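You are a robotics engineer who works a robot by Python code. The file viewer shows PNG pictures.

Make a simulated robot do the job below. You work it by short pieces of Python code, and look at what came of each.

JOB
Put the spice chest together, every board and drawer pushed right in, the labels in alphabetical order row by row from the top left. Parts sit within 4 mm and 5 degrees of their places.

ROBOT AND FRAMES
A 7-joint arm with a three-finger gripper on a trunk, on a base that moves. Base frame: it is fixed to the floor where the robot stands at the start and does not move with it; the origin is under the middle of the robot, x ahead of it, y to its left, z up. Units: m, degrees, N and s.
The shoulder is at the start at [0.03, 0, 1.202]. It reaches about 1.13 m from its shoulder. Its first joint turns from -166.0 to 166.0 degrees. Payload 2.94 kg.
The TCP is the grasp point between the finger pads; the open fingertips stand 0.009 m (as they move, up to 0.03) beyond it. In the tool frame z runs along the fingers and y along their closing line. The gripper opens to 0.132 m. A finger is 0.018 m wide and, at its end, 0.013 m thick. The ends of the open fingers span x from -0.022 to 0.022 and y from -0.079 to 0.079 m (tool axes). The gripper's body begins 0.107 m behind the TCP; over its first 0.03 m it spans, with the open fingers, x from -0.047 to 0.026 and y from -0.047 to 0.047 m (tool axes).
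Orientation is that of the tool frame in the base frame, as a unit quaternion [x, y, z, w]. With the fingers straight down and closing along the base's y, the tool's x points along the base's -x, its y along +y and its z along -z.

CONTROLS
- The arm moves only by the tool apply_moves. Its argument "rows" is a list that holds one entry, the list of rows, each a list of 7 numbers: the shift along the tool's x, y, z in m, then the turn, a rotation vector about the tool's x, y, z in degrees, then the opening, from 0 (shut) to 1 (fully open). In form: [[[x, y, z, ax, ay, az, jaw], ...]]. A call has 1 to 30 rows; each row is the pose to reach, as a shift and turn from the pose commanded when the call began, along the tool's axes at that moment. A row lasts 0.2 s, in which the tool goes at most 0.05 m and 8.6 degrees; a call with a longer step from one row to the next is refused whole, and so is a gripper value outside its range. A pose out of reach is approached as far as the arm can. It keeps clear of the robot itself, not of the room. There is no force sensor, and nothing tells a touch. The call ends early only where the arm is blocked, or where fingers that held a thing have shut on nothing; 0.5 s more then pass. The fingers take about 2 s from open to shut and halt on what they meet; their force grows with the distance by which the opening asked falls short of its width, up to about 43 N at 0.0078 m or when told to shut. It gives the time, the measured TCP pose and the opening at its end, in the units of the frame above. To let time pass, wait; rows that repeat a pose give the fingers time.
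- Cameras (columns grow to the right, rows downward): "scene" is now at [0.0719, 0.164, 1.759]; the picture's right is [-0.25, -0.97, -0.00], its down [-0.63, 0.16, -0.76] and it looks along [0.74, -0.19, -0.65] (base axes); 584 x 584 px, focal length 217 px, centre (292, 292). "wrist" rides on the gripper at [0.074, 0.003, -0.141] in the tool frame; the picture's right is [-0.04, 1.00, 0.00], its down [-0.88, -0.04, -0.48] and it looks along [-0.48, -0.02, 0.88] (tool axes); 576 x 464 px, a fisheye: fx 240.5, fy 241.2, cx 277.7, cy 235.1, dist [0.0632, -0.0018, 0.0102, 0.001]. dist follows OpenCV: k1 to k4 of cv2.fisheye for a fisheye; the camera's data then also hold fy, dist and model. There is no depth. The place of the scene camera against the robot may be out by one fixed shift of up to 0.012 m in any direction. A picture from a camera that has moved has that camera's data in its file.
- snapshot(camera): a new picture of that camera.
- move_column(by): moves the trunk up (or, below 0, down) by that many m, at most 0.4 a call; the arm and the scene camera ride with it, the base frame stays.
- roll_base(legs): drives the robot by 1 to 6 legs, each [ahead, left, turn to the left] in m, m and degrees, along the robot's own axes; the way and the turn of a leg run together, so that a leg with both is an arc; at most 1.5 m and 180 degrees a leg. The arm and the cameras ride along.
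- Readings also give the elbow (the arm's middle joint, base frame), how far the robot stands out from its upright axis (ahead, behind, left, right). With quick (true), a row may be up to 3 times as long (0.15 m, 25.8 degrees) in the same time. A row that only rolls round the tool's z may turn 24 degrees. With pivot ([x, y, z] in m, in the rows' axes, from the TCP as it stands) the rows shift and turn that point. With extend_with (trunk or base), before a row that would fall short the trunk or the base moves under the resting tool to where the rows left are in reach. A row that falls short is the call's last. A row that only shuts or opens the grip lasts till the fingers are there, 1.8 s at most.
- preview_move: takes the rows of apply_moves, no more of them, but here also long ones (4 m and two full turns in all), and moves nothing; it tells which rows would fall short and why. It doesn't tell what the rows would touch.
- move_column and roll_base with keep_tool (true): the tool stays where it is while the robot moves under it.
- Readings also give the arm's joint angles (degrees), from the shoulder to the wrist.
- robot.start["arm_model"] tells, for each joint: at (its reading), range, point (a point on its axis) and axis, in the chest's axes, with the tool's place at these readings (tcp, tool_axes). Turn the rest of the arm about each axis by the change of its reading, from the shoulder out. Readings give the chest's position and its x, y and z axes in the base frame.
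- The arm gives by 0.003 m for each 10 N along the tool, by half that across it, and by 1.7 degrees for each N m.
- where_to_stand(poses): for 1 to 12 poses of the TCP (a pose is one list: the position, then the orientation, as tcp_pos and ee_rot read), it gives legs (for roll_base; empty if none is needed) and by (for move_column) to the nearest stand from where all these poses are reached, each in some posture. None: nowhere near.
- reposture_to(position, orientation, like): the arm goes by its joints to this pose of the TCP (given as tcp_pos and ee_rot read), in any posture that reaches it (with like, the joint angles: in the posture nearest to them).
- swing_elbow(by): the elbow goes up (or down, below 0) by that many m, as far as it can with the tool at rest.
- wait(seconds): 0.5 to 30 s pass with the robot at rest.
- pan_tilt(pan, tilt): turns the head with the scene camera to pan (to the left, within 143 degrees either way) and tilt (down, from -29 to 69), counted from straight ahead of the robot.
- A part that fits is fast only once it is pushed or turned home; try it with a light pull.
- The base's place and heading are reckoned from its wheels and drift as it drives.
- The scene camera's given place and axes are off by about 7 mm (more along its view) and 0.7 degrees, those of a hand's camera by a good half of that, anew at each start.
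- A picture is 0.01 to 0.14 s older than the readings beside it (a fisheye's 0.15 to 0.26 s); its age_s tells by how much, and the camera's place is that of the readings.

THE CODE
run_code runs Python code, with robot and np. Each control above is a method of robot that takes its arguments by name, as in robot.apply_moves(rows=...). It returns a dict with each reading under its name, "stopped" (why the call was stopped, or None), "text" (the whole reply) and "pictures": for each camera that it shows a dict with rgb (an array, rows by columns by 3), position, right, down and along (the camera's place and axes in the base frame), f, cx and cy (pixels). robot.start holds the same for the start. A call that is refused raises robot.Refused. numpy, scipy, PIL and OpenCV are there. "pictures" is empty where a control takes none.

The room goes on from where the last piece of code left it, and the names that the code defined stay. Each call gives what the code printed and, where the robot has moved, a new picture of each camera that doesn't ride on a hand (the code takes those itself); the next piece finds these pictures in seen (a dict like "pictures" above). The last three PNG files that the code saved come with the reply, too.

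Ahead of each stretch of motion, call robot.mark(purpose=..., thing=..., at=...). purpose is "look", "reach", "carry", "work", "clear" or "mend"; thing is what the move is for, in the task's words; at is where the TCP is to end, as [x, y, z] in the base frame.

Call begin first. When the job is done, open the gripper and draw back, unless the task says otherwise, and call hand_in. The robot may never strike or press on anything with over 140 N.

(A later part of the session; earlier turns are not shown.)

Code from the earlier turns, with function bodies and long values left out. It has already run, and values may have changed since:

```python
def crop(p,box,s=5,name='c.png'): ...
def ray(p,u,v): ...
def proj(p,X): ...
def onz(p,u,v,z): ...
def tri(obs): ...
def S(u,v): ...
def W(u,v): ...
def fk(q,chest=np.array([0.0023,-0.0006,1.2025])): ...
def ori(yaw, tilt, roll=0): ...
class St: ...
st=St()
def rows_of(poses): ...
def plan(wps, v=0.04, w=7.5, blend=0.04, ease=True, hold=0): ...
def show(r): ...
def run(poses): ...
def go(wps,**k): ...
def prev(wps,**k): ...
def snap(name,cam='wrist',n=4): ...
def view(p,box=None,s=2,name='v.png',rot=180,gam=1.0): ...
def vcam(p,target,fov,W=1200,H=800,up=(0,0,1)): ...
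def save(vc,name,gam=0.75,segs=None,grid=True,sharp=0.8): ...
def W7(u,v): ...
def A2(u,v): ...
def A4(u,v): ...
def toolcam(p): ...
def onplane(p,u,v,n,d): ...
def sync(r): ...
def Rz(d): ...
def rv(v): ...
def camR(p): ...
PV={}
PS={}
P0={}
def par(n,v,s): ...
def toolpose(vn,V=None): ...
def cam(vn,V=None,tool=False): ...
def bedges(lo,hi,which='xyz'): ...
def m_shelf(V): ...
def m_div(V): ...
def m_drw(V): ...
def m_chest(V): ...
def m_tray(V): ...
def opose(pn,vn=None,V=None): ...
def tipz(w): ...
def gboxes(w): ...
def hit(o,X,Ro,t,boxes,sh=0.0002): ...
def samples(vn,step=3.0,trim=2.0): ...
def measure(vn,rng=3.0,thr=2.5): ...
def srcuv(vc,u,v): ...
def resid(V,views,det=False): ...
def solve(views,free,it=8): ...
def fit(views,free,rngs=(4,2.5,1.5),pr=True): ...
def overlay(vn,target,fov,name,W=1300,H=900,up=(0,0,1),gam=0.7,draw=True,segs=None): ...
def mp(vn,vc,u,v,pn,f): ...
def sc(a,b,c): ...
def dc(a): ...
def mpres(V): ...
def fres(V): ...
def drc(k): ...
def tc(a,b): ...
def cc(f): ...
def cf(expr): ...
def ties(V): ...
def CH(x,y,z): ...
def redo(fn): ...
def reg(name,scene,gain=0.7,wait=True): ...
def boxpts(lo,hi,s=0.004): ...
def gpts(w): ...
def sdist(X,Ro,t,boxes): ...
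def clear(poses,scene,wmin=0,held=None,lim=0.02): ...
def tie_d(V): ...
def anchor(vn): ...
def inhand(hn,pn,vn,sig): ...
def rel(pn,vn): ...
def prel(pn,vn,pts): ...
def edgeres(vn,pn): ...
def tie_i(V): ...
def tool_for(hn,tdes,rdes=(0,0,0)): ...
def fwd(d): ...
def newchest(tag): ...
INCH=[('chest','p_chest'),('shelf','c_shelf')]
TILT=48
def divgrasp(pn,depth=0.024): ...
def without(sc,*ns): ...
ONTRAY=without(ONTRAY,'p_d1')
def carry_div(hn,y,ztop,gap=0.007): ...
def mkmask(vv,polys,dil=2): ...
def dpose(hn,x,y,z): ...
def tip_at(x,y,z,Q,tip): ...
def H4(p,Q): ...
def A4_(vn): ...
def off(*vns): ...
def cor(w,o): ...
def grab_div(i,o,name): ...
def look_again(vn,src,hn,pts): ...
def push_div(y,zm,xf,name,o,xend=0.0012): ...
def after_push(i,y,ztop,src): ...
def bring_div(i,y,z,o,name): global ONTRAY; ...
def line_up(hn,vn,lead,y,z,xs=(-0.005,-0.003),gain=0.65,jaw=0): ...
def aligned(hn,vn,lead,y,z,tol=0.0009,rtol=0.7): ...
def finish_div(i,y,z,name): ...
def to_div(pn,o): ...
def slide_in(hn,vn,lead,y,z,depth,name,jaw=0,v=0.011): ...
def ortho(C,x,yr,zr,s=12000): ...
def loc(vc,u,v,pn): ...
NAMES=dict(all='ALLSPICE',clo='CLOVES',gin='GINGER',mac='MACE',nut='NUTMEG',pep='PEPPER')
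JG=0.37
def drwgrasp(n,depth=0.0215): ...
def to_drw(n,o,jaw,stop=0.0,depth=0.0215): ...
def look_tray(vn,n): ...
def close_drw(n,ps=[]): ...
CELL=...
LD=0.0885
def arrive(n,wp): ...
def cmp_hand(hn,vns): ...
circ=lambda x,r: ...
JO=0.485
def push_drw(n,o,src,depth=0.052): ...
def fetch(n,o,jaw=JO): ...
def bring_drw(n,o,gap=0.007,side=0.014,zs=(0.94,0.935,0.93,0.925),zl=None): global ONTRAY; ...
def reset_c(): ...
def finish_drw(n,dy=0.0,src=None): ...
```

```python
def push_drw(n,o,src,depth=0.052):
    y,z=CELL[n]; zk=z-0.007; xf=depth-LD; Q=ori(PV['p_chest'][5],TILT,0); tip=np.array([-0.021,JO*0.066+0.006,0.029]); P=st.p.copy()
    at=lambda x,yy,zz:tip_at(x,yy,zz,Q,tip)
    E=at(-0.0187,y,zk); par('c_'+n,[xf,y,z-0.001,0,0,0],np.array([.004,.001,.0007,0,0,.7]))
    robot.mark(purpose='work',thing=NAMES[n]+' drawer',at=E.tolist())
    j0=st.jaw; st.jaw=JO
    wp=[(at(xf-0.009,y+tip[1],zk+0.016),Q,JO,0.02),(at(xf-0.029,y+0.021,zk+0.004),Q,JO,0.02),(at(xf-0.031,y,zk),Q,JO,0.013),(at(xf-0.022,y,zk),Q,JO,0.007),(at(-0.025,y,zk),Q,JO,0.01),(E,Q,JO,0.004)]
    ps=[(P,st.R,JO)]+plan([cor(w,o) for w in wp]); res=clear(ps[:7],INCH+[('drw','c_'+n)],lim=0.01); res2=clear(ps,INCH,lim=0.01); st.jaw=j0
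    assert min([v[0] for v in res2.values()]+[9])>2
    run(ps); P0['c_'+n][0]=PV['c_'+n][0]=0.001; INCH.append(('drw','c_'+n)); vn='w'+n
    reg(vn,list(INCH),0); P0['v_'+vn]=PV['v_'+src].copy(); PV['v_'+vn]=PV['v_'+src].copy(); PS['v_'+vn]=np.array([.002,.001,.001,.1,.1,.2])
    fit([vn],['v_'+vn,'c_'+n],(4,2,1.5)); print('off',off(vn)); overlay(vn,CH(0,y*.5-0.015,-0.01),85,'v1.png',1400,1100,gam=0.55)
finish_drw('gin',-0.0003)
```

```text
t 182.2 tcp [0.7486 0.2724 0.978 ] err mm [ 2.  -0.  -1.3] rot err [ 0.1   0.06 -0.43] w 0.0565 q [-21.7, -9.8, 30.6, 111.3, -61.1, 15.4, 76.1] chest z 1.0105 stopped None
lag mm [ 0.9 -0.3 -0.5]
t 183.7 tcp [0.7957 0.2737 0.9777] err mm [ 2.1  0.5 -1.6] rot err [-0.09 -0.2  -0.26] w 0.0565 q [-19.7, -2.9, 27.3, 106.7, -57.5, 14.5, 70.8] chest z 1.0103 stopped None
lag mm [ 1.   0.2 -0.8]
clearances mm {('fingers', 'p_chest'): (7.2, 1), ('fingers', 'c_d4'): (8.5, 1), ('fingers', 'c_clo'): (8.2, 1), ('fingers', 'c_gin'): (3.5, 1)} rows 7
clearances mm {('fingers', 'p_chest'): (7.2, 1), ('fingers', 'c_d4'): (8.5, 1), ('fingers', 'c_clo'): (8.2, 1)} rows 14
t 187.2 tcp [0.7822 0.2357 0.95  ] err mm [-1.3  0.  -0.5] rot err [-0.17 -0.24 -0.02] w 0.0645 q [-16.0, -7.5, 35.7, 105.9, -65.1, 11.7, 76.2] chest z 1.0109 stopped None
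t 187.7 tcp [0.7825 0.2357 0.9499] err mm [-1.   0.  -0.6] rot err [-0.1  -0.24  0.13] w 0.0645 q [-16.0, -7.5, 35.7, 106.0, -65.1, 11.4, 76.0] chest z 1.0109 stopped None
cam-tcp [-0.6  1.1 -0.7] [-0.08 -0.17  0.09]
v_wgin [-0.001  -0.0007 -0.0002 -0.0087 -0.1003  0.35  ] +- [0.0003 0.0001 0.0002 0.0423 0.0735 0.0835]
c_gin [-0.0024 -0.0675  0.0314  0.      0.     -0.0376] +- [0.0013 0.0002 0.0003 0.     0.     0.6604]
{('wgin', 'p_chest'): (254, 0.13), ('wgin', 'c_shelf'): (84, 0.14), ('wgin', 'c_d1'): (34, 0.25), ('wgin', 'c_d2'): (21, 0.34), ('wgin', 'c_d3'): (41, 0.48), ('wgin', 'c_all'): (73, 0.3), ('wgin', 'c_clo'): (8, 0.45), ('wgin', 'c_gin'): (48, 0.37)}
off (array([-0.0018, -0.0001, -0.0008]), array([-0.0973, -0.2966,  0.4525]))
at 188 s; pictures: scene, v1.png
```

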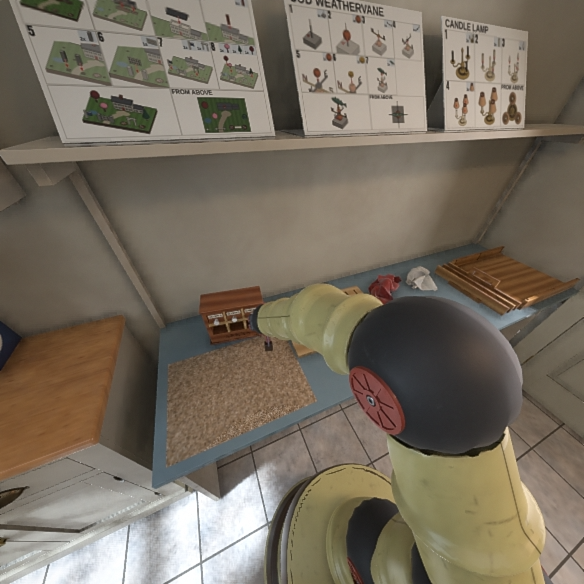

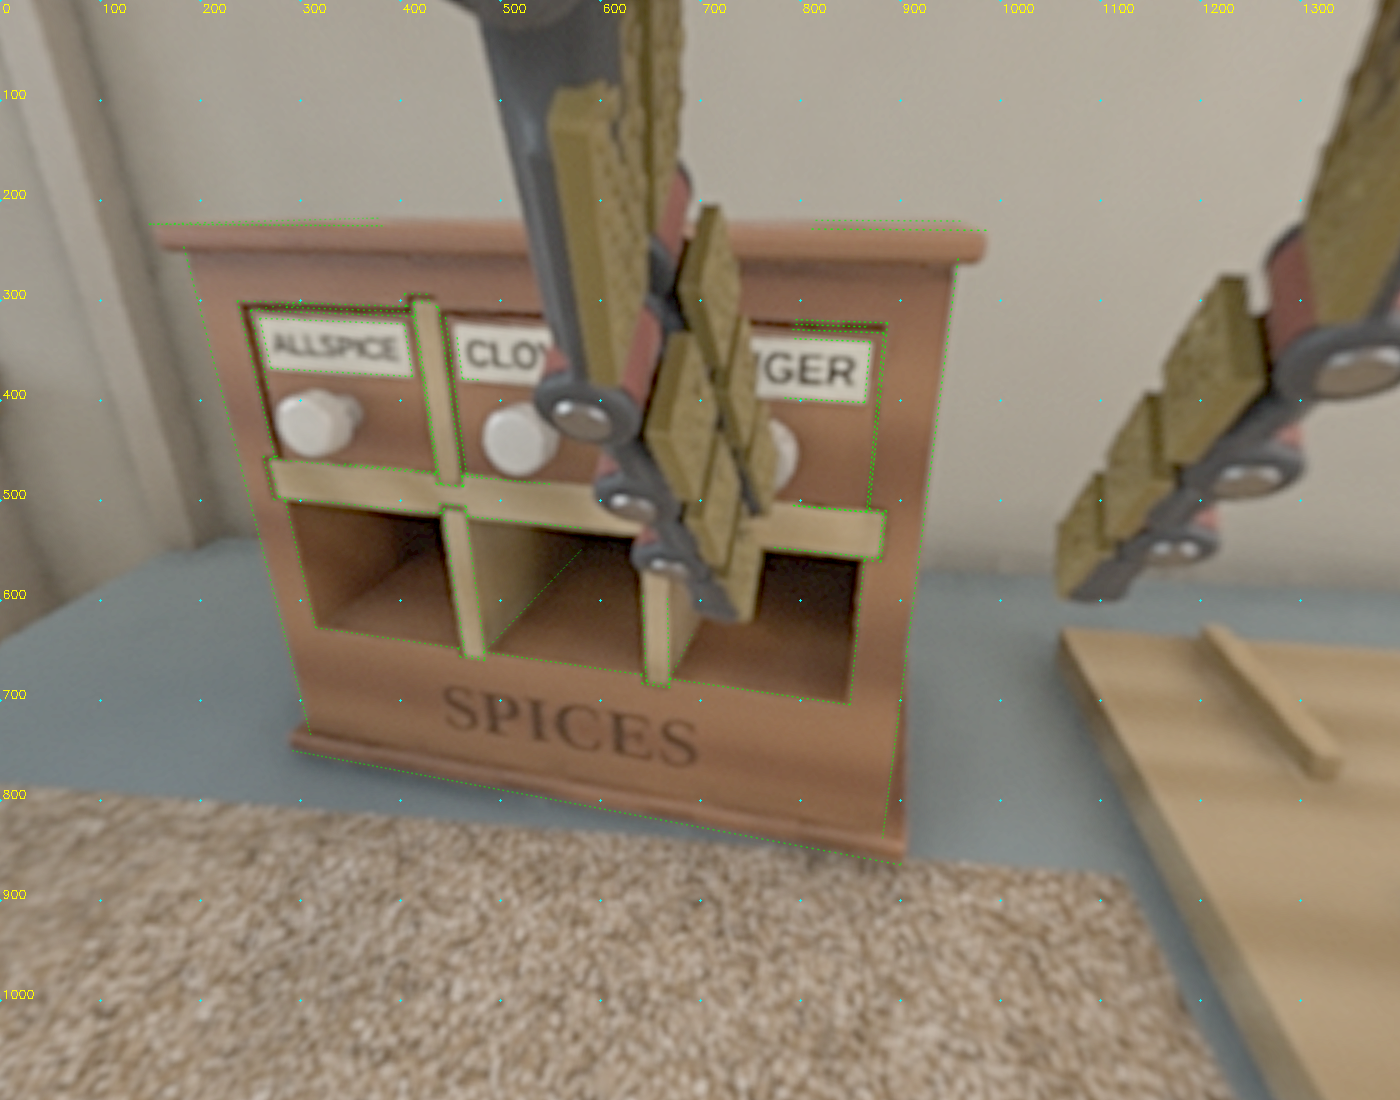

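```python
reset_c()
wp=to_drw('mac',off('gall','gclo'),0.451,0.03)
robot.mark(purpose='reach',thing='MACE drawer',at=drwgrasp('mac')[0].tolist())
go(wp); look_tray('pm','mac'); fit(['pm','gclo','pa'],['v_pm','p_mac','p_nut','p_pep'],(1.5,))
G,Q=drwgrasp('mac',0.0205); w_=cor((G,Q,0.451,0.011),(off('pm')[0],off('pm','gall','gclo')[1])); ps=plan([w_]); res=clear(ps,ONTRAY,lim=0.01)
```

```text
13 every row is in reach
clearances mm {('fingers', 'p_mac'): (9.4, 12), ('fingers', 'p_nut'): (9.5, 12)} rows 12
t 191.4 tcp [ 0.7218 -0.067   0.8934] err mm [ 2.5 -0.  -0.6] rot err [-0.15 -0.12 -0.32] w 0.0594 q [28.9, -9.3, 42.9, 108.5, -93.4, -22.7, 66.1] chest z 1.0095 stopped None
t 191.9 tcp [ 0.7218 -0.0671  0.8935] err mm [ 2.5 -0.1 -0.5] rot err [-0.08 -0.12 -0.18] w 0.0594 q [28.9, -9.3, 42.8, 108.5, -93.4, -22.7, 66.1] chest z 1.0095 stopped None
cam-tcp [ 0.3  0.3 -1.2] [-0.06 -0.13 -0.36]
v_pm [-0.0013  0.0004 -0.0003  0.03   -0.0042  0.0778] +- [0.0001 0.0001 0.0001 0.0245 0.0403 0.0347]
{('pm', 'p_tray'): (270, 0.16), ('pm', 'p_pep'): (89, 0.13), ('pm', 'p_mac'): (174, 0.16), ('pm', 'p_nut'): (119, 0.18)}
off (array([-0.0001,  0.0006, -0.0012]), array([-0.0388, -0.1308, -0.2113]))
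v_pm [-0.0013  0.0006 -0.0003  0.017  -0.0024  0.0704] +- [0.0001 0.0001 0.0001 0.0256 0.0412 0.036 ]
p_mac [ 0.7447 -0.0639  0.8418  0.      0.      6.3677] +- [0.0001 0.0001 0.0001 0.     0.     0.1117]
p_nut [ 0.7555 -0.1365  0.8416  0.      0.     10.9492] +- [0.0001 0.0001 0.0001 0.     0.     0.1488]
p_pep [ 0.7361  0.0089  0.8418  0.      0.     19.3835] +- [0.0001 0.0001 0.0001 0.     0.     0.1331]
{('pm', 'p_tray'): (270, 0.16), ('pm', 'p_pep'): (89, 0.13), ('pm', 'p_mac'): (174, 0.16), ('pm', 'p_nut'): (119, 0.13), ('gclo', 'p_tray'): (98, 0.18), ('gclo', 'p_pep'): (148, 0.17), ('gclo', 'p_mac'): (168, 0.21), ('gclo', 'p_nut'): (152, 0.29), ('gclo', 'p_gin'): (38, 0.45), ('gclo', 'h_clo'): (154, 0.18), ('pa', 'p_tray'): (177, 0.2), ('pa', 'p_clo'): (127, 0.37), ('pa', 'p_pep'): (138, 0.23), ('pa', 'p_mac'): (150, 0.17), ('pa', 'p_nut'): (87, 0.15), ('pa', 'p_all'): (181, 0.2), ('pa', 'p_gin'): (118, 0.19)}
clearances mm {('fingers', 'p_mac'): (1.0, 5), ('fingers', 'p_nut'): (0.4, 5), ('fingers', 'p_pep'): (3.6, 3)} rows 5
at 192 s; pictures: scene, v1.png
```

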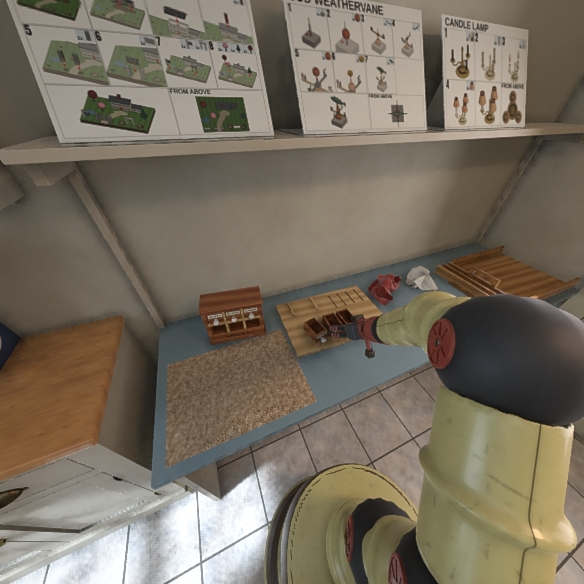

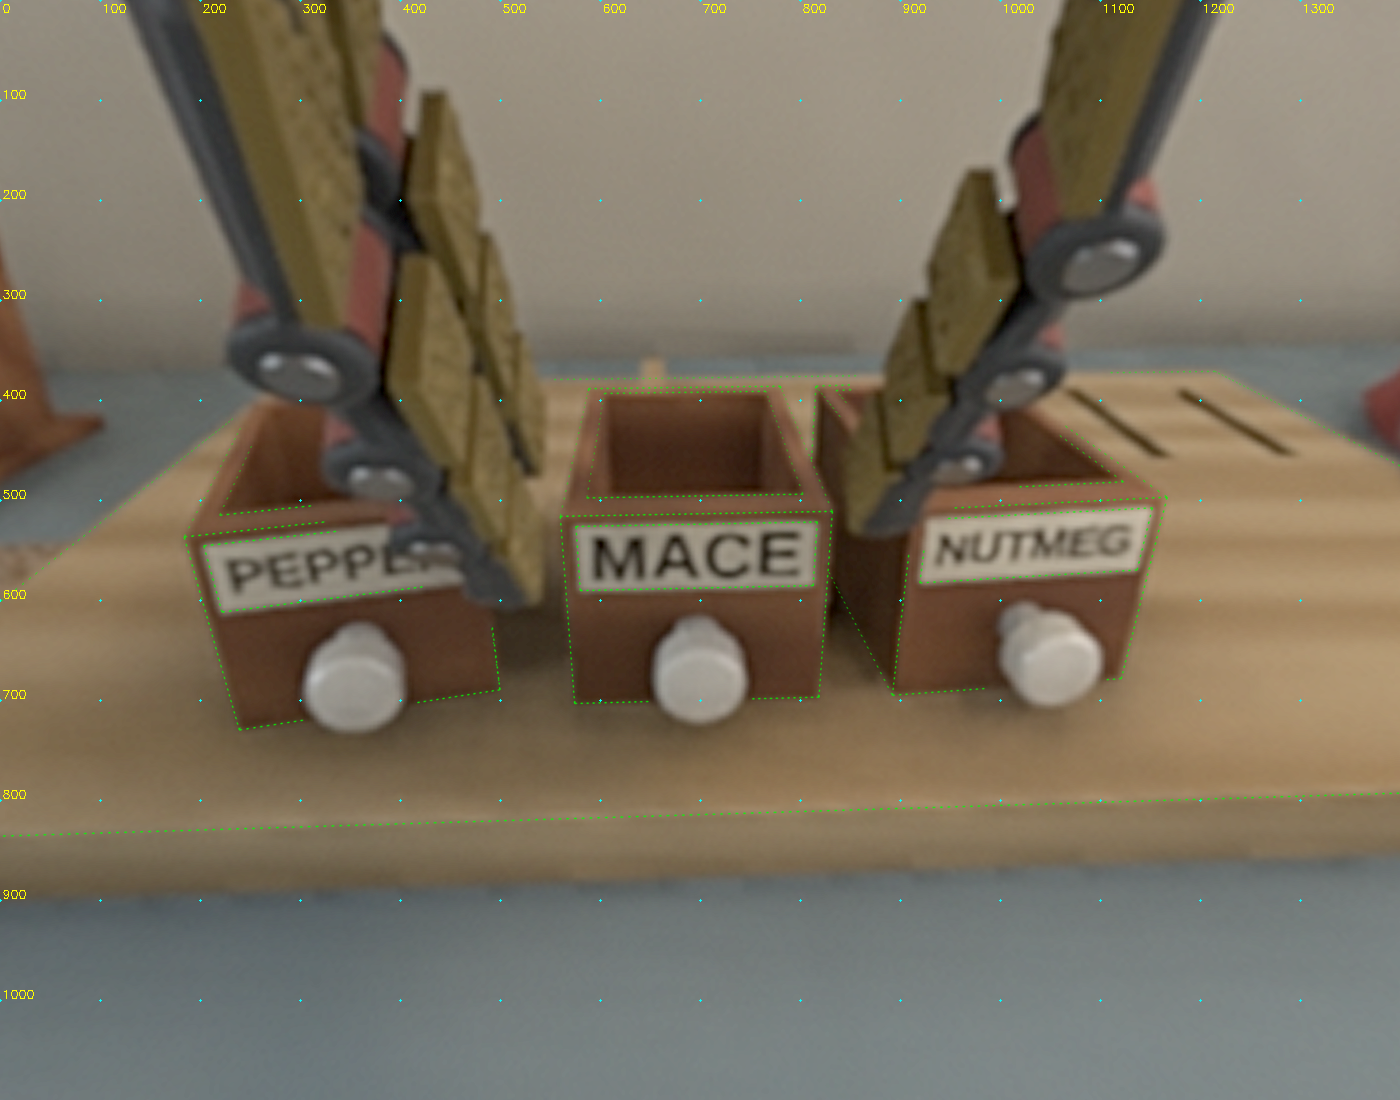

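```python
r=run(ps); assert np.abs(np.array(r['tcp_pos'])-G).max()<0.004
close_drw('mac'); PS['h_mac'][4]=0.1
```

```text
t 193.3 tcp [ 0.7398 -0.0654  0.8728] err mm [ 1.1 -0.2 -0.6] rot err [-0.11 -0.09 -0.11] w 0.0594 q [27.4, -7.1, 45.9, 104.4, -89.3, -21.7, 63.0] chest z 1.0095 stopped None
t 194.7 tcp [ 0.7397 -0.0654  0.8732] err mm [ 1.  -0.2 -0.2] rot err [-0.18 -0.06 -0.26] w 0.0562 q [27.4, -7.0, 45.7, 104.5, -89.6, -21.7, 63.3] chest z 1.0095 stopped None
t 195.2 tcp [ 0.7397 -0.0655  0.8732] err mm [ 1.  -0.3 -0.2] rot err [-0.18 -0.06 -0.26] w 0.0562 q [27.4, -7.0, 45.6, 104.5, -89.6, -21.7, 63.3] chest z 1.0095 stopped None
cam-tcp [1.2 0.7 0.9] [-0.11 -0.24 -0.19]
h_mac [ 0.0054 -0.0003 -0.0311  0.044  -0.0087  0.1147]
v_gmac [-0.0003  0.0013 -0.0011  0.0243  0.0433 -0.0737] +- [0.0001 0.0001 0.0001 0.0247 0.0442 0.0361]
h_mac [ 0.0055 -0.0001 -0.0312 -0.0421  0.0884  0.0234] +- [0.0004 0.0001 0.0002 0.1853 0.1568 0.1824]
{('gmac', 'p_tray'): (270, 0.14), ('gmac', 'p_pep'): (134, 0.22), ('gmac', 'p_nut'): (145, 0.24), ('gmac', 'h_mac'): (147, 0.15)}
off (array([ 0.0008,  0.0016, -0.0007]), array([-0.1158, -0.1209, -0.2945]))
at 195 s; pictures: scene, v1.png
```

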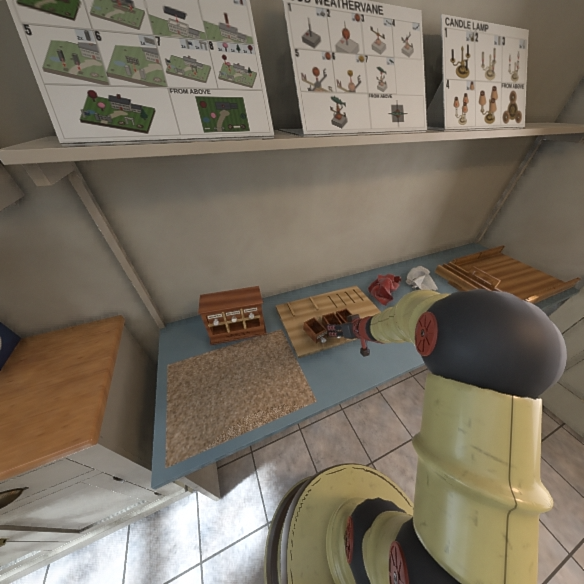

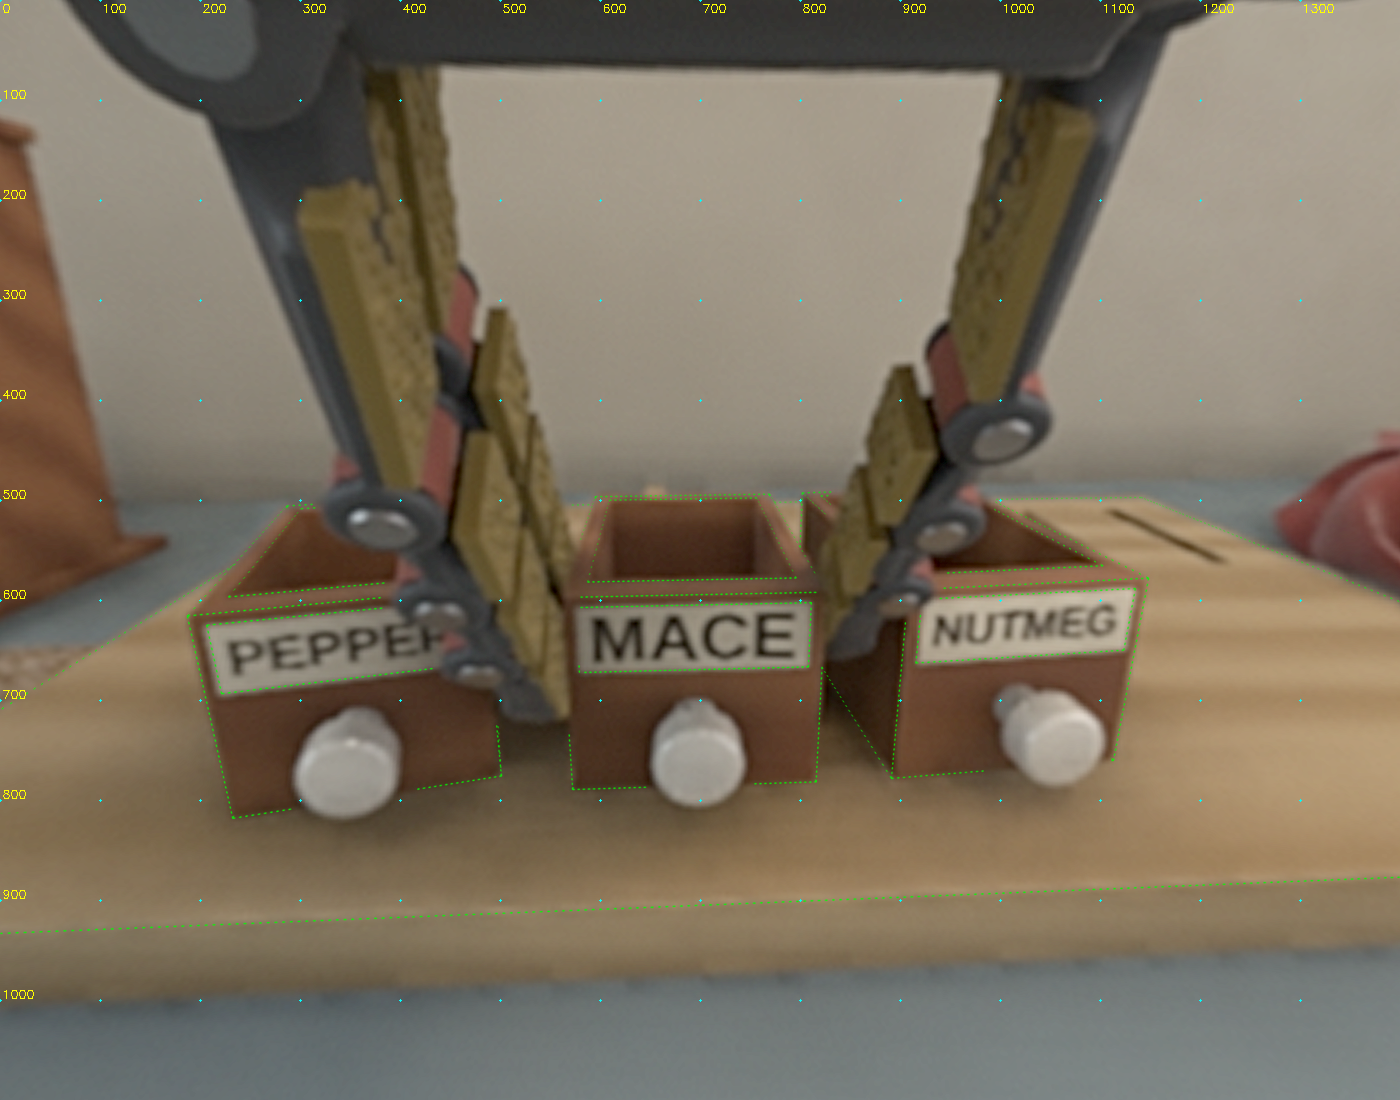

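```python
def bring_low(n,o,fly=True,gap=0.007,side=0.018):
    global ONTRAY
    hn='h_'+n; ONTRAY=without(ONTRAY,'p_'+n); y,z=CELL[n]
    T,Qc=tool_for(hn,(-LD-gap,y,z)); P=st.p.copy(); Q0=st.R; xs=T[0]-side
    for zc in(0.938,0.934,0.93):
        wp=[(P+[0,0,0.012],Q0,JG,0.012)]
        if fly: wp+=[(np.array([P[0]-0.008,P[1]-0.0009,zc]),Q0,JG,0.03),((xs+0.006,0.08,zc),ori(3,TILT,0),JG)]
        wp+=[((xs,0.17,T[2]+0.004),Qc,JG)]
        wp+=[cor(w,o) for w in[(T+fwd(-0.014)+[0,-0.012,0],Qc,JG),(T+fwd(-0.009),Qc,JG,0.015),(T,Qc,JG,0.007)]]
        r=prev(wp)
        if 'every row is in reach' in r['text']: break
    res=clear(plan(wp),INCH+ONTRAY,0.056,('drw',hn),lim=0.015); assert 'every row is in reach' in r['text']
    assert all(v[0]>4 or v[1]<=2 for v in res.values())
    return wp
arrive('mac',bring_low('mac',off('tall','tclo','v')))
```

```text
18 every row is in reach
clearances mm {('fingers', 'p_pep'): (5.5, 1), ('fingers', 'p_nut'): (2.1, 1), ('held', 'p_tray'): (4.3, 1), ('held', 'p_nut'): (9.6, 1), ('held', 'p_pep'): (12.6, 4), ('held', 'p_chest'): (6.3, 18), ('held', 'c_shelf'): (7.5, 18), ('held', 'c_d1'): (7.7, 18), ('held', 'c_d3'): (13.5, 18)} rows 18
t 199.9 tcp [0.7356 0.4057 0.9169] err mm [ 2.  -0.4  0.1] rot err [-0.17 -0.3  -0.19] w 0.0562 q [-37.9, -8.0, 48.4, 93.6, -68.4, 26.1, 95.6] chest z 1.009 stopped None
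t 200.4 tcp [0.7357 0.4057 0.9167] err mm [ 2.1 -0.4 -0.1] rot err [-0.17 -0.3  -0.19] w 0.0562 q [-37.9, -8.0, 48.3, 93.6, -68.3, 26.1, 95.6] chest z 1.009 stopped None
cam-tcp [1.8 0.9 0.6] [-0.05 -0.25  0.03]
v_tmac [-0.0027 -0.0001 -0.001   0.0445 -0.1035  0.2044] +- [0.0004 0.0004 0.0002 0.0455 0.0735 0.1651]
h_mac [ 0.0054  0.     -0.0311  0.0161  0.0881  0.0411] +- [0.0004 0.0001 0.0002 0.1811 0.0929 0.1932]
c_shelf [ 0.0463 -0.0004 -0.0006  0.      0.     -0.1312] +- [0.0007 0.0003 0.0002 0.     0.     0.2473]
c_d1 [ 0.0457  0.0333 -0.0056  0.      0.      0.    ] +- [0.0021 0.0004 0.0004 0.     0.     0.    ]
c_d2 [ 0.045  -0.034  -0.0054  0.      0.      0.    ] +- [0.0015 0.0006 0.0004 0.     0.     0.    ]
c_d3 [0.0445 0.0334 0.058  0.     0.     0.    ] +- [0.0024 0.0004 0.0003 0.     0.     0.    ]
c_d4 [ 0.0455 -0.0336  0.0581  0.      0.      0.    ] +- [0.004  0.0007 0.0004 0.     0.     0.    ]
c_all [-0.0001  0.0654  0.0306  0.      0.      0.0275] +- [0.0009 0.0002 0.0001 0.     0.     0.6836]
c_clo [-0.0018 -0.0002  0.0307  0.      0.      0.062 ] +- [0.002  0.0004 0.0002 0.     0.     0.6897]
c_gin [-0.0005 -0.0664  0.0307  0.      0.      0.1395] +- [0.0012 0.0008 0.0002 0.     0.     0.6945]
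{('tmac', 'p_chest'): (172, 0.1), ('tmac', 'c_shelf'): (86, 0.18), ('tmac', 'c_d1'): (8, 0.06), ('tmac', 'c_d2'): (18, 0.32), ('tmac', 'c_d3'): (38, 0.14), ('tmac', 'c_all'): (88, 0.17), ('tmac', 'c_clo'): (33, 0.13), ('tmac', 'c_gin'): (44, 0.31), ('tmac', 'h_mac'): (142, 0.13)}
off (array([-0.0008,  0.0003, -0.0007]), array([-0.0551, -0.3768,  0.1462]))
h_mac rot [-0.18 -0.08 -0.11] origin [-95.45  66.46 -31.91]
   (0.0885, 0.028, 0.0238) [-6.93 94.36 -8.08]
   (0.0885, -0.028, -0.0238) [ -6.97  38.21 -55.5 ]
at 200 s; pictures: scene, v1.png, v2.png
```

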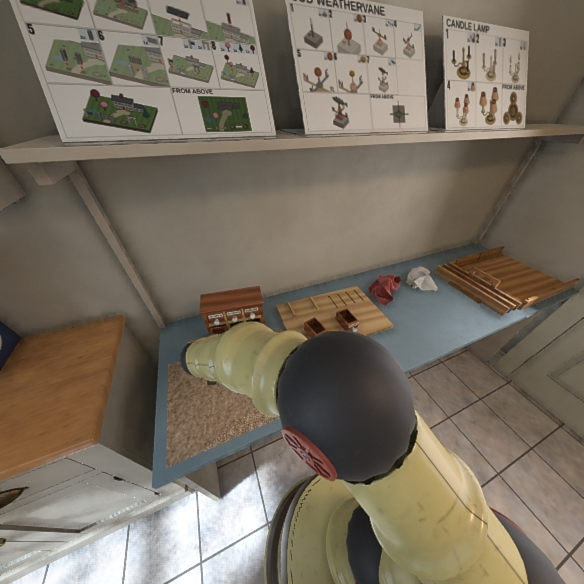

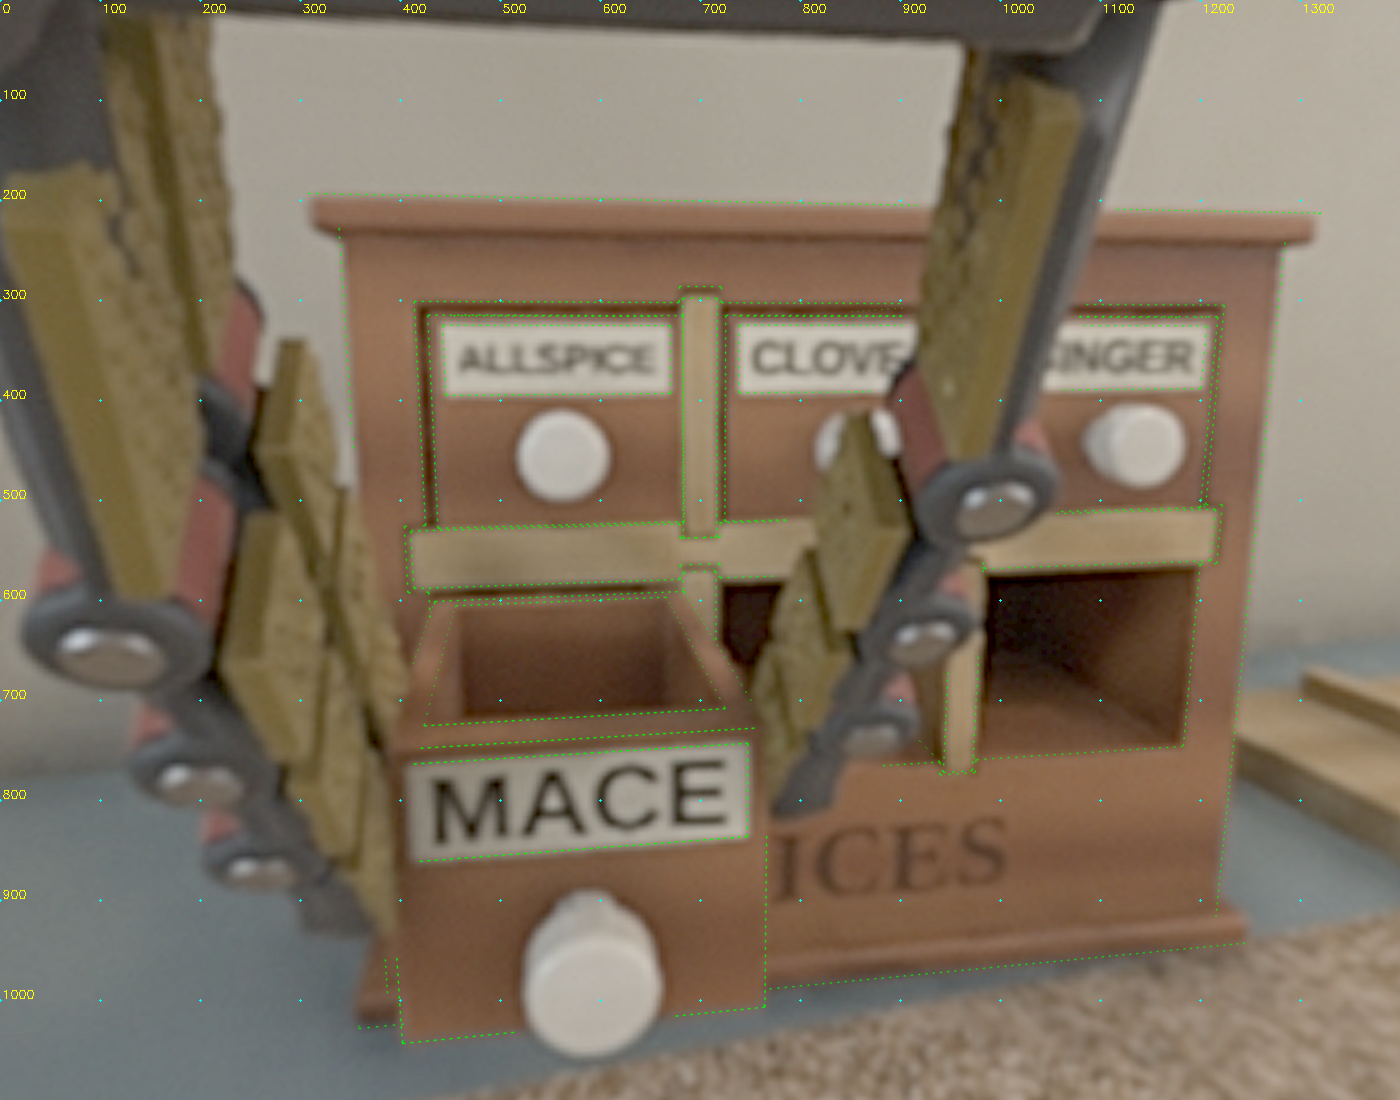

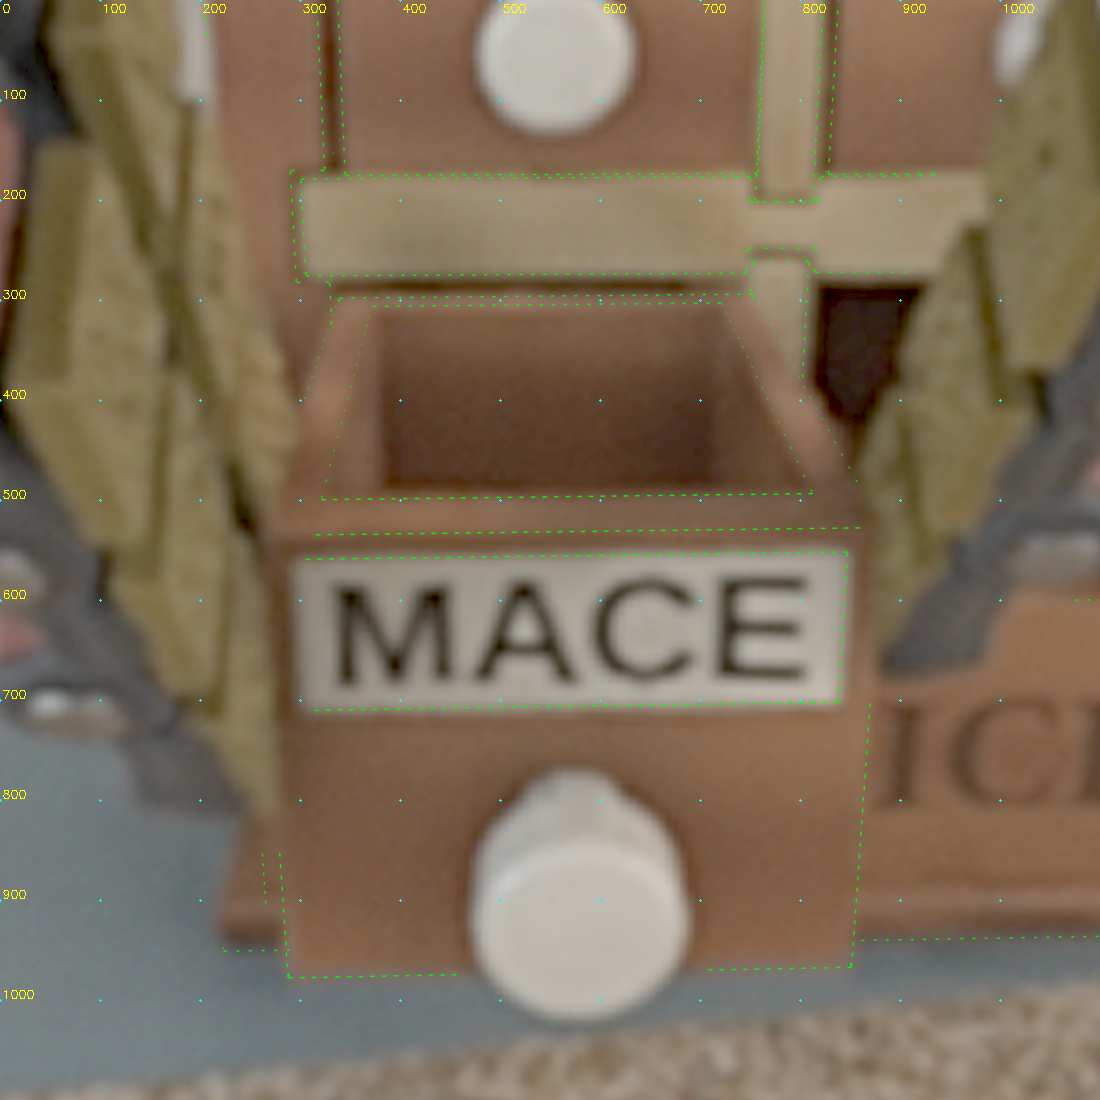

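```python
for n in('mac','nut','pep'): CELL[n]=(CELL[n][0],-0.0321)
finish_drw('mac',0.0)
```

```text
t 201.4 tcp [0.7478 0.4079 0.9167] err mm [2.2 1.1 0.2] rot err [-0.07 -0.3  -0.15] w 0.0562 q [-37.1, -6.4, 47.7, 92.3, -67.8, 25.7, 94.4] chest z 1.009 stopped None
lag mm [0.2 1.1 0.1]
t 203.1 tcp [0.7956 0.4065 0.9151] err mm [ 3.1 -1.1 -1.4] rot err [-0.11 -0.3  -0.05] w 0.0562 q [-34.0, -0.2, 44.7, 87.7, -65.2, 24.2, 89.2] chest z 1.0098 stopped None
lag mm [ 1.  -1.1 -1.5]
clearances mm {('fingers', 'p_chest'): (5.3, 1), ('fingers', 'c_shelf'): (7.0, 1), ('fingers', 'c_mac'): (3.3, 3)} rows 7
clearances mm {('fingers', 'p_chest'): (5.3, 1), ('fingers', 'c_shelf'): (7.0, 1)} rows 14
t 206.5 tcp [0.7806 0.3692 0.8855] err mm [-0.9  0.1 -0.5] rot err [-0.35  0.04 -0.09] w 0.0645 q [-31.0, -3.8, 49.8, 90.4, -73.6, 20.6, 96.2] chest z 1.0101 stopped None
t 207.0 tcp [0.7808 0.3694 0.8855] err mm [-0.7  0.3 -0.5] rot err [-0.24  0.04 -0.05] w 0.0645 q [-31.0, -3.7, 49.7, 90.4, -73.7, 20.5, 96.1] chest z 1.0101 stopped None
cam-tcp [-1.7  0.5 -0.5] [-0.32  0.07  0.04]
v_wmac [-0.0016  0.     -0.001  -0.0286 -0.1316  0.065 ] +- [0.0003 0.0002 0.0001 0.0548 0.0914 0.1297]
c_mac [-0.0008  0.0652 -0.0331  0.      0.     -0.149 ] +- [0.0015 0.0001 0.0003 0.     0.     0.6528]
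{('wmac', 'p_chest'): (103, 0.11), ('wmac', 'c_shelf'): (61, 0.25), ('wmac', 'c_d1'): (45, 0.27), ('wmac', 'c_d3'): (34, 0.45), ('wmac', 'c_all'): (31, 0.45), ('wmac', 'c_clo'): (31, 0.36), ('wmac', 'c_mac'): (55, 0.19)}
off (array([-0.0029,  0.0004, -0.0015]), array([-0.3169, -0.0729,  0.0695]))
at 207 s; pictures: scene, v1.png
```

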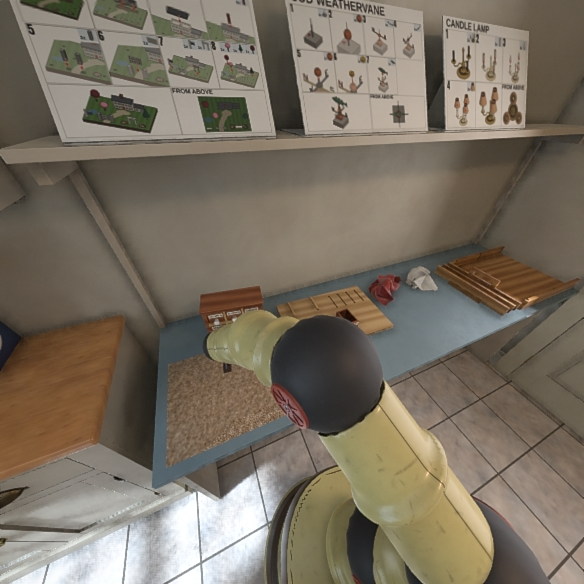

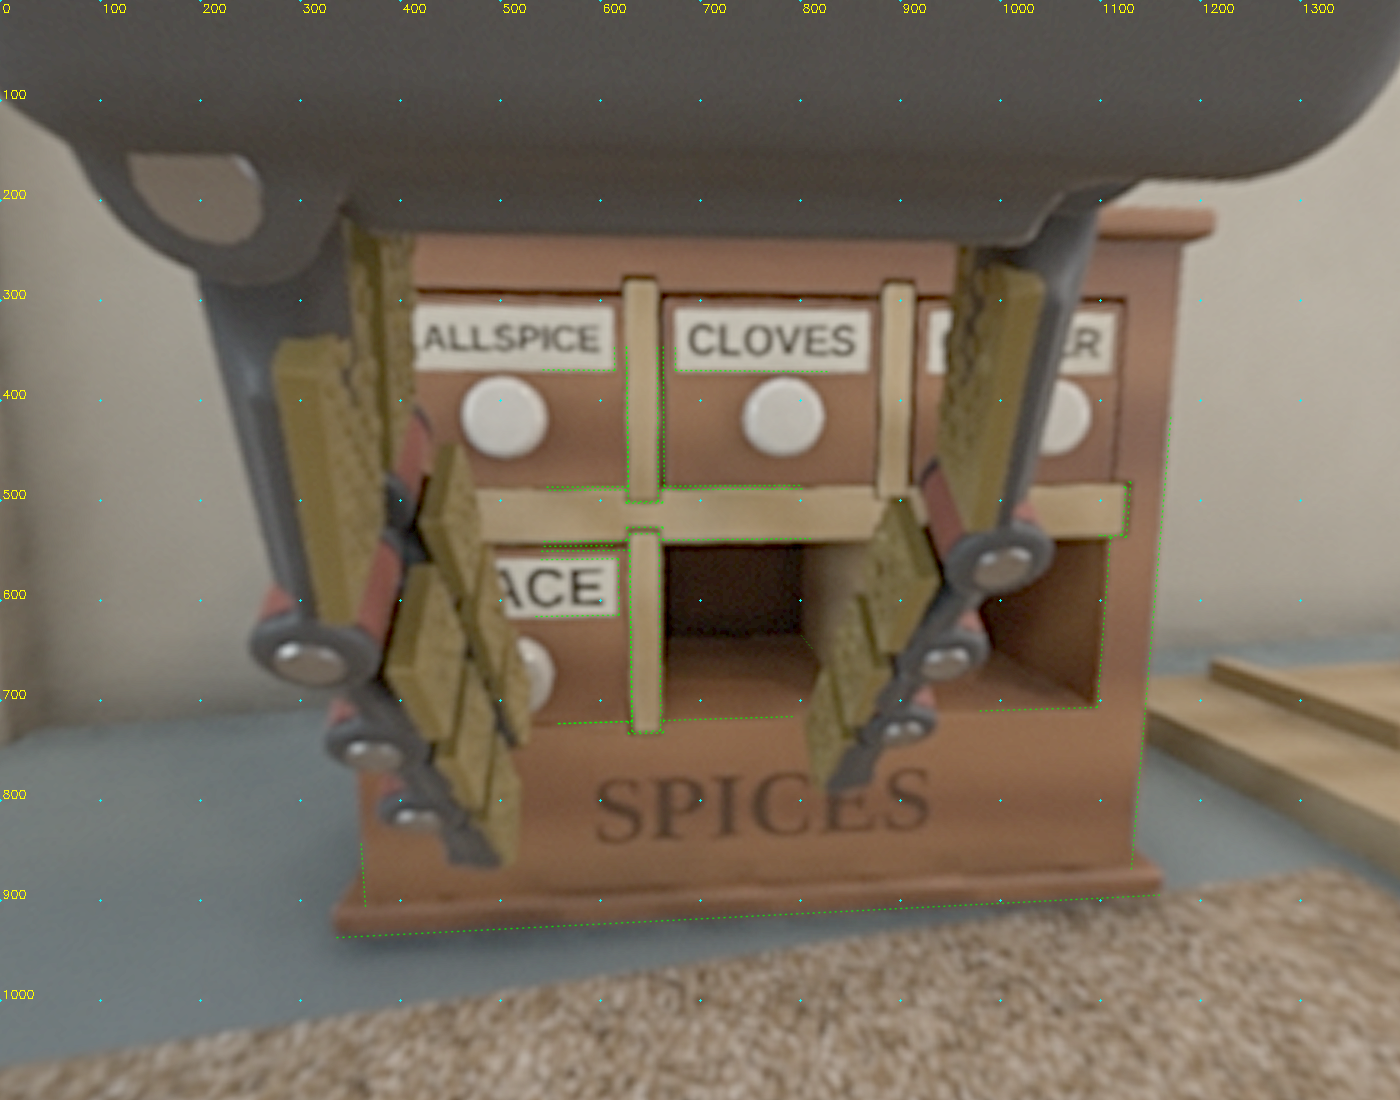

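```python
fit(['wmac'],['v_wmac','c_d1','c_shelf','c_d3','c_all','c_clo'],(1.5,)); reset_c()
fetch('nut',off('gall','gmac','pm'),0.53)
assert abs(st.r['width']-0.0563)<0.001
```

```text
v_wmac [-0.0019 -0.0001 -0.0008 -0.0119 -0.1377  0.2001] +- [0.0003 0.0002 0.0001 0.0598 0.0918 0.1434]
c_d1 [ 0.0468  0.0333 -0.0056  0.      0.      0.    ] +- [0.0014 0.0001 0.0003 0.     0.     0.    ]
c_shelf [ 0.0452  0.0002 -0.0003  0.      0.     -0.003 ] +- [0.0008 0.0004 0.0001 0.     0.     0.286 ]
c_d3 [0.0475 0.0334 0.0577 0.     0.     0.    ] +- [0.0031 0.0002 0.0003 0.     0.     0.    ]
c_all [-0.0036  0.0651  0.0306  0.      0.     -0.0569] +- [0.0018 0.0002 0.0002 0.     0.     0.6988]
c_clo [-0.0049 -0.0002  0.0305  0.      0.      0.4132] +- [0.0013 0.0003 0.0002 0.     0.     0.5626]
{('wmac', 'p_chest'): (106, 0.09), ('wmac', 'c_shelf'): (61, 0.19), ('wmac', 'c_d1'): (45, 0.2), ('wmac', 'c_d3'): (34, 0.37), ('wmac', 'c_all'): (31, 0.2), ('wmac', 'c_clo'): (31, 0.09), ('wmac', 'c_mac'): (54, 0.26)}
20 every row is in reach
clearances mm {('fingers', 'c_mac'): (11.1, 1), ('fingers', 'p_nut'): (6.0, 18)} rows 19
t 212.2 tcp [ 0.7515 -0.1404  0.8731] err mm [ 1.6 -1.9  1. ] rot err [ 0.13 -0.3   0.01] w 0.0701 q [36.1, 4.6, 36.1, 101.2, -100.7, -30.2, 63.8] chest z 1.0071 stopped None
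t 213.7 tcp [ 0.7517 -0.1404  0.8733] err mm [ 1.8 -1.9  1.2] rot err [ 0.19 -0.29  0.16] w 0.0564 q [36.2, 4.8, 36.0, 101.2, -101.0, -30.3, 64.1] chest z 1.0071 stopped None
t 214.2 tcp [ 0.7517 -0.1405  0.8733] err mm [ 1.8 -2.   1.2] rot err [ 0.19 -0.29  0.16] w 0.0564 q [36.2, 4.8, 36.0, 101.2, -101.0, -30.3, 64.1] chest z 1.0071 stopped None
cam-tcp [ 0.7 -1.1  0.6] [ 0.1  -0.49  0.02]
h_nut [ 0.0055  0.0002 -0.0299 -0.1306  0.248  -0.0523]
v_gnut [-0.001   0.0014 -0.0014  0.0708  0.0836 -0.0792] +- [0.0001 0.0002 0.0001 0.035  0.0514 0.046 ]
h_nut [ 0.0054  0.     -0.0299 -0.0788  0.329  -0.0297] +- [0.0004 0.0001 0.0002 0.1838 0.1583 0.1811]
{('gnut', 'p_tray'): (257, 0.15), ('gnut', 'p_pep'): (185, 0.19), ('gnut', 'h_nut'): (144, 0.21)}
off (array([ 0.0002, -0.0001, -0.0006]), array([ 0.2106, -0.325 , -0.0023]))
at 214 s; pictures: scene, v1.png
```

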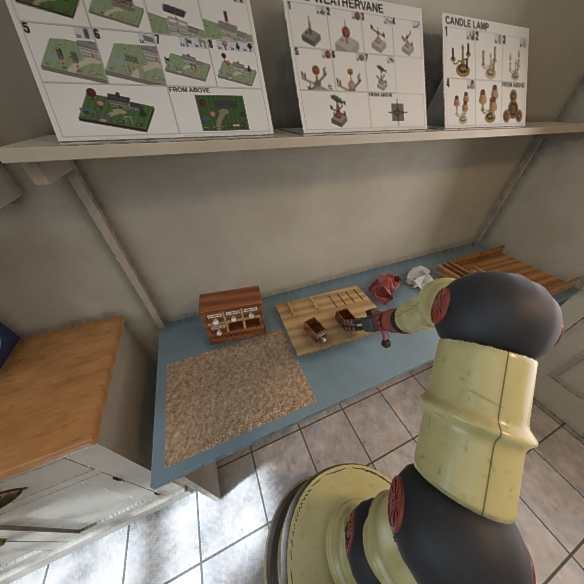

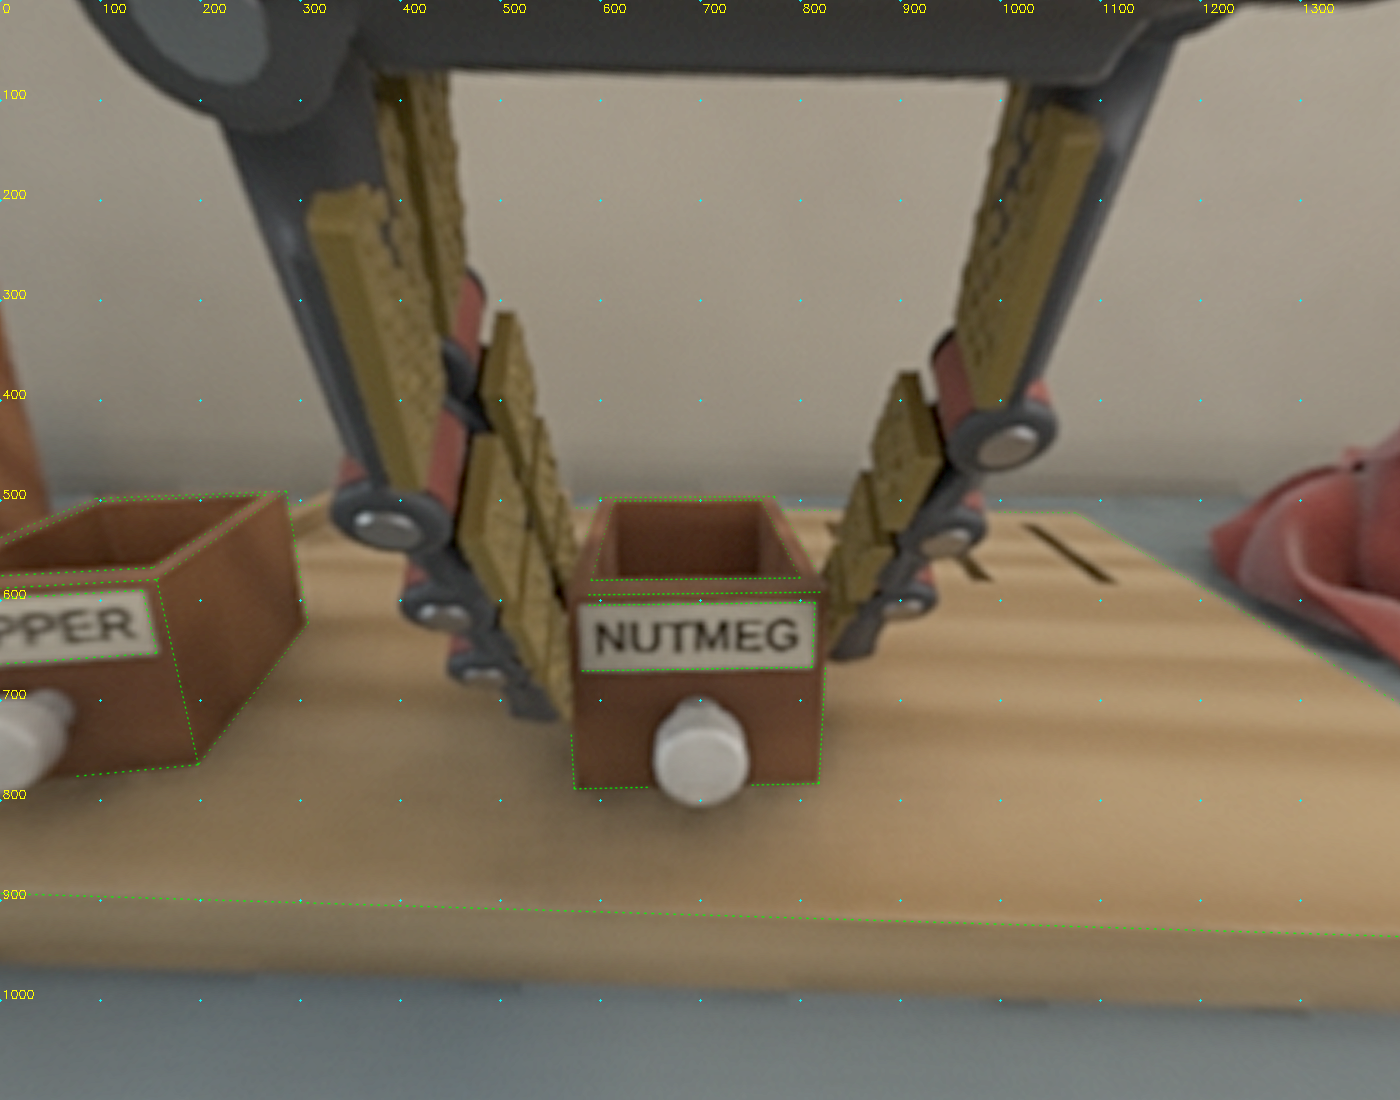

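```python
CELL['nut']=(-0.0003,-0.0321)
arrive('nut',bring_low('nut',off('tmac','tclo')))
```

```text
19 every row is in reach
clearances mm {('held', 'p_tray'): (3.9, 1), ('held', 'p_chest'): (6.3, 19), ('held', 'c_shelf'): (7.4, 19), ('held', 'c_d2'): (7.6, 19), ('held', 'c_d1'): (7.8, 19), ('held', 'c_d3'): (13.3, 19), ('held', 'c_d4'): (13.6, 19), ('held', 'c_mac'): (12.3, 19)} rows 19
t 219.1 tcp [0.7352 0.3405 0.9162] err mm [0.4 1.5 0.6] rot err [ 0.02 -0.05 -0.  ] w 0.0564 q [-30.9, -15.0, 52.8, 97.0, -71.2, 20.9, 93.4] chest z 1.0116 stopped None
t 219.6 tcp [0.7363 0.3392 0.9157] err mm [1.5 0.2 0.1] rot err [-0.08 -0.05 -0.04] w 0.0564 q [-30.8, -14.8, 52.6, 97.0, -71.1, 20.9, 93.2] chest z 1.0115 stopped None
cam-tcp [ 1.5 -0.4  0.3] [-0.16  0.02 -0.08]
v_tnut [-0.0018  0.0007 -0.0009  0.0658 -0.0723  0.2876] +- [0.0003 0.0004 0.0002 0.0592 0.0783 0.1708]
h_nut [ 0.0054  0.0001 -0.0298 -0.1256  0.2731 -0.0933] +- [0.0004 0.0002 0.0002 0.185  0.0948 0.2157]
c_shelf [ 0.0458  0.0002 -0.0005  0.      0.     -0.0184] +- [0.0015 0.0007 0.0003 0.     0.     0.2902]
c_d1 [ 0.0447  0.0329 -0.0056  0.      0.      0.    ] +- [0.0022 0.0004 0.0004 0.     0.     0.    ]
c_d2 [ 0.0454 -0.0337 -0.0055  0.      0.      0.    ] +- [0.003  0.0005 0.0004 0.     0.     0.    ]
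c_d3 [0.0483 0.0335 0.0583 0.     0.     0.    ] +- [0.0032 0.0004 0.0003 0.     0.     0.    ]
c_d4 [ 0.0404 -0.0338  0.0581  0.      0.      0.    ] +- [0.0023 0.0004 0.0003 0.     0.     0.    ]
c_all [0.0025 0.0651 0.0306 0.     0.     0.0245] +- [0.0031 0.0004 0.0002 0.     0.     0.6992]
c_clo [-0.0042  0.0008  0.0308  0.      0.      0.0241] +- [0.0011 0.0003 0.0002 0.     0.     0.6854]
c_gin [-0.     -0.0656  0.0307  0.      0.     -0.0031] +- [0.002  0.0004 0.0002 0.     0.     0.6985]
c_mac [ 0.001   0.0663 -0.0332  0.      0.     -0.0498] +- [0.004  0.0008 0.0007 0.     0.     0.6982]
{('tnut', 'p_chest'): (101, 0.09), ('tnut', 'c_shelf'): (57, 0.17), ('tnut', 'c_d1'): (6, 0.22), ('tnut', 'c_d2'): (6, 0.16), ('tnut', 'c_d3'): (36, 0.32), ('tnut', 'c_d4'): (23, 0.31), ('tnut', 'c_all'): (28, 0.16), ('tnut', 'c_clo'): (74, 0.21), ('tnut', 'c_gin'): (43, 0.1), ('tnut', 'c_mac'): (1, 0.59), ('tnut', 'h_nut'): (142, 0.19)}
off (array([-0.0004,  0.0005, -0.0007]), array([-0.0646, -0.084 ,  0.2195]))
h_nut rot [-0.14  0.15 -0.09] origin [-95.07  -0.34 -31.82]
   (0.0885, 0.028, 0.0238) [-6.46 27.57 -8.32]
   (0.0885, -0.028, -0.0238) [ -6.68 -28.55 -55.78]
at 220 s; pictures: scene, v1.png, v2.png
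```

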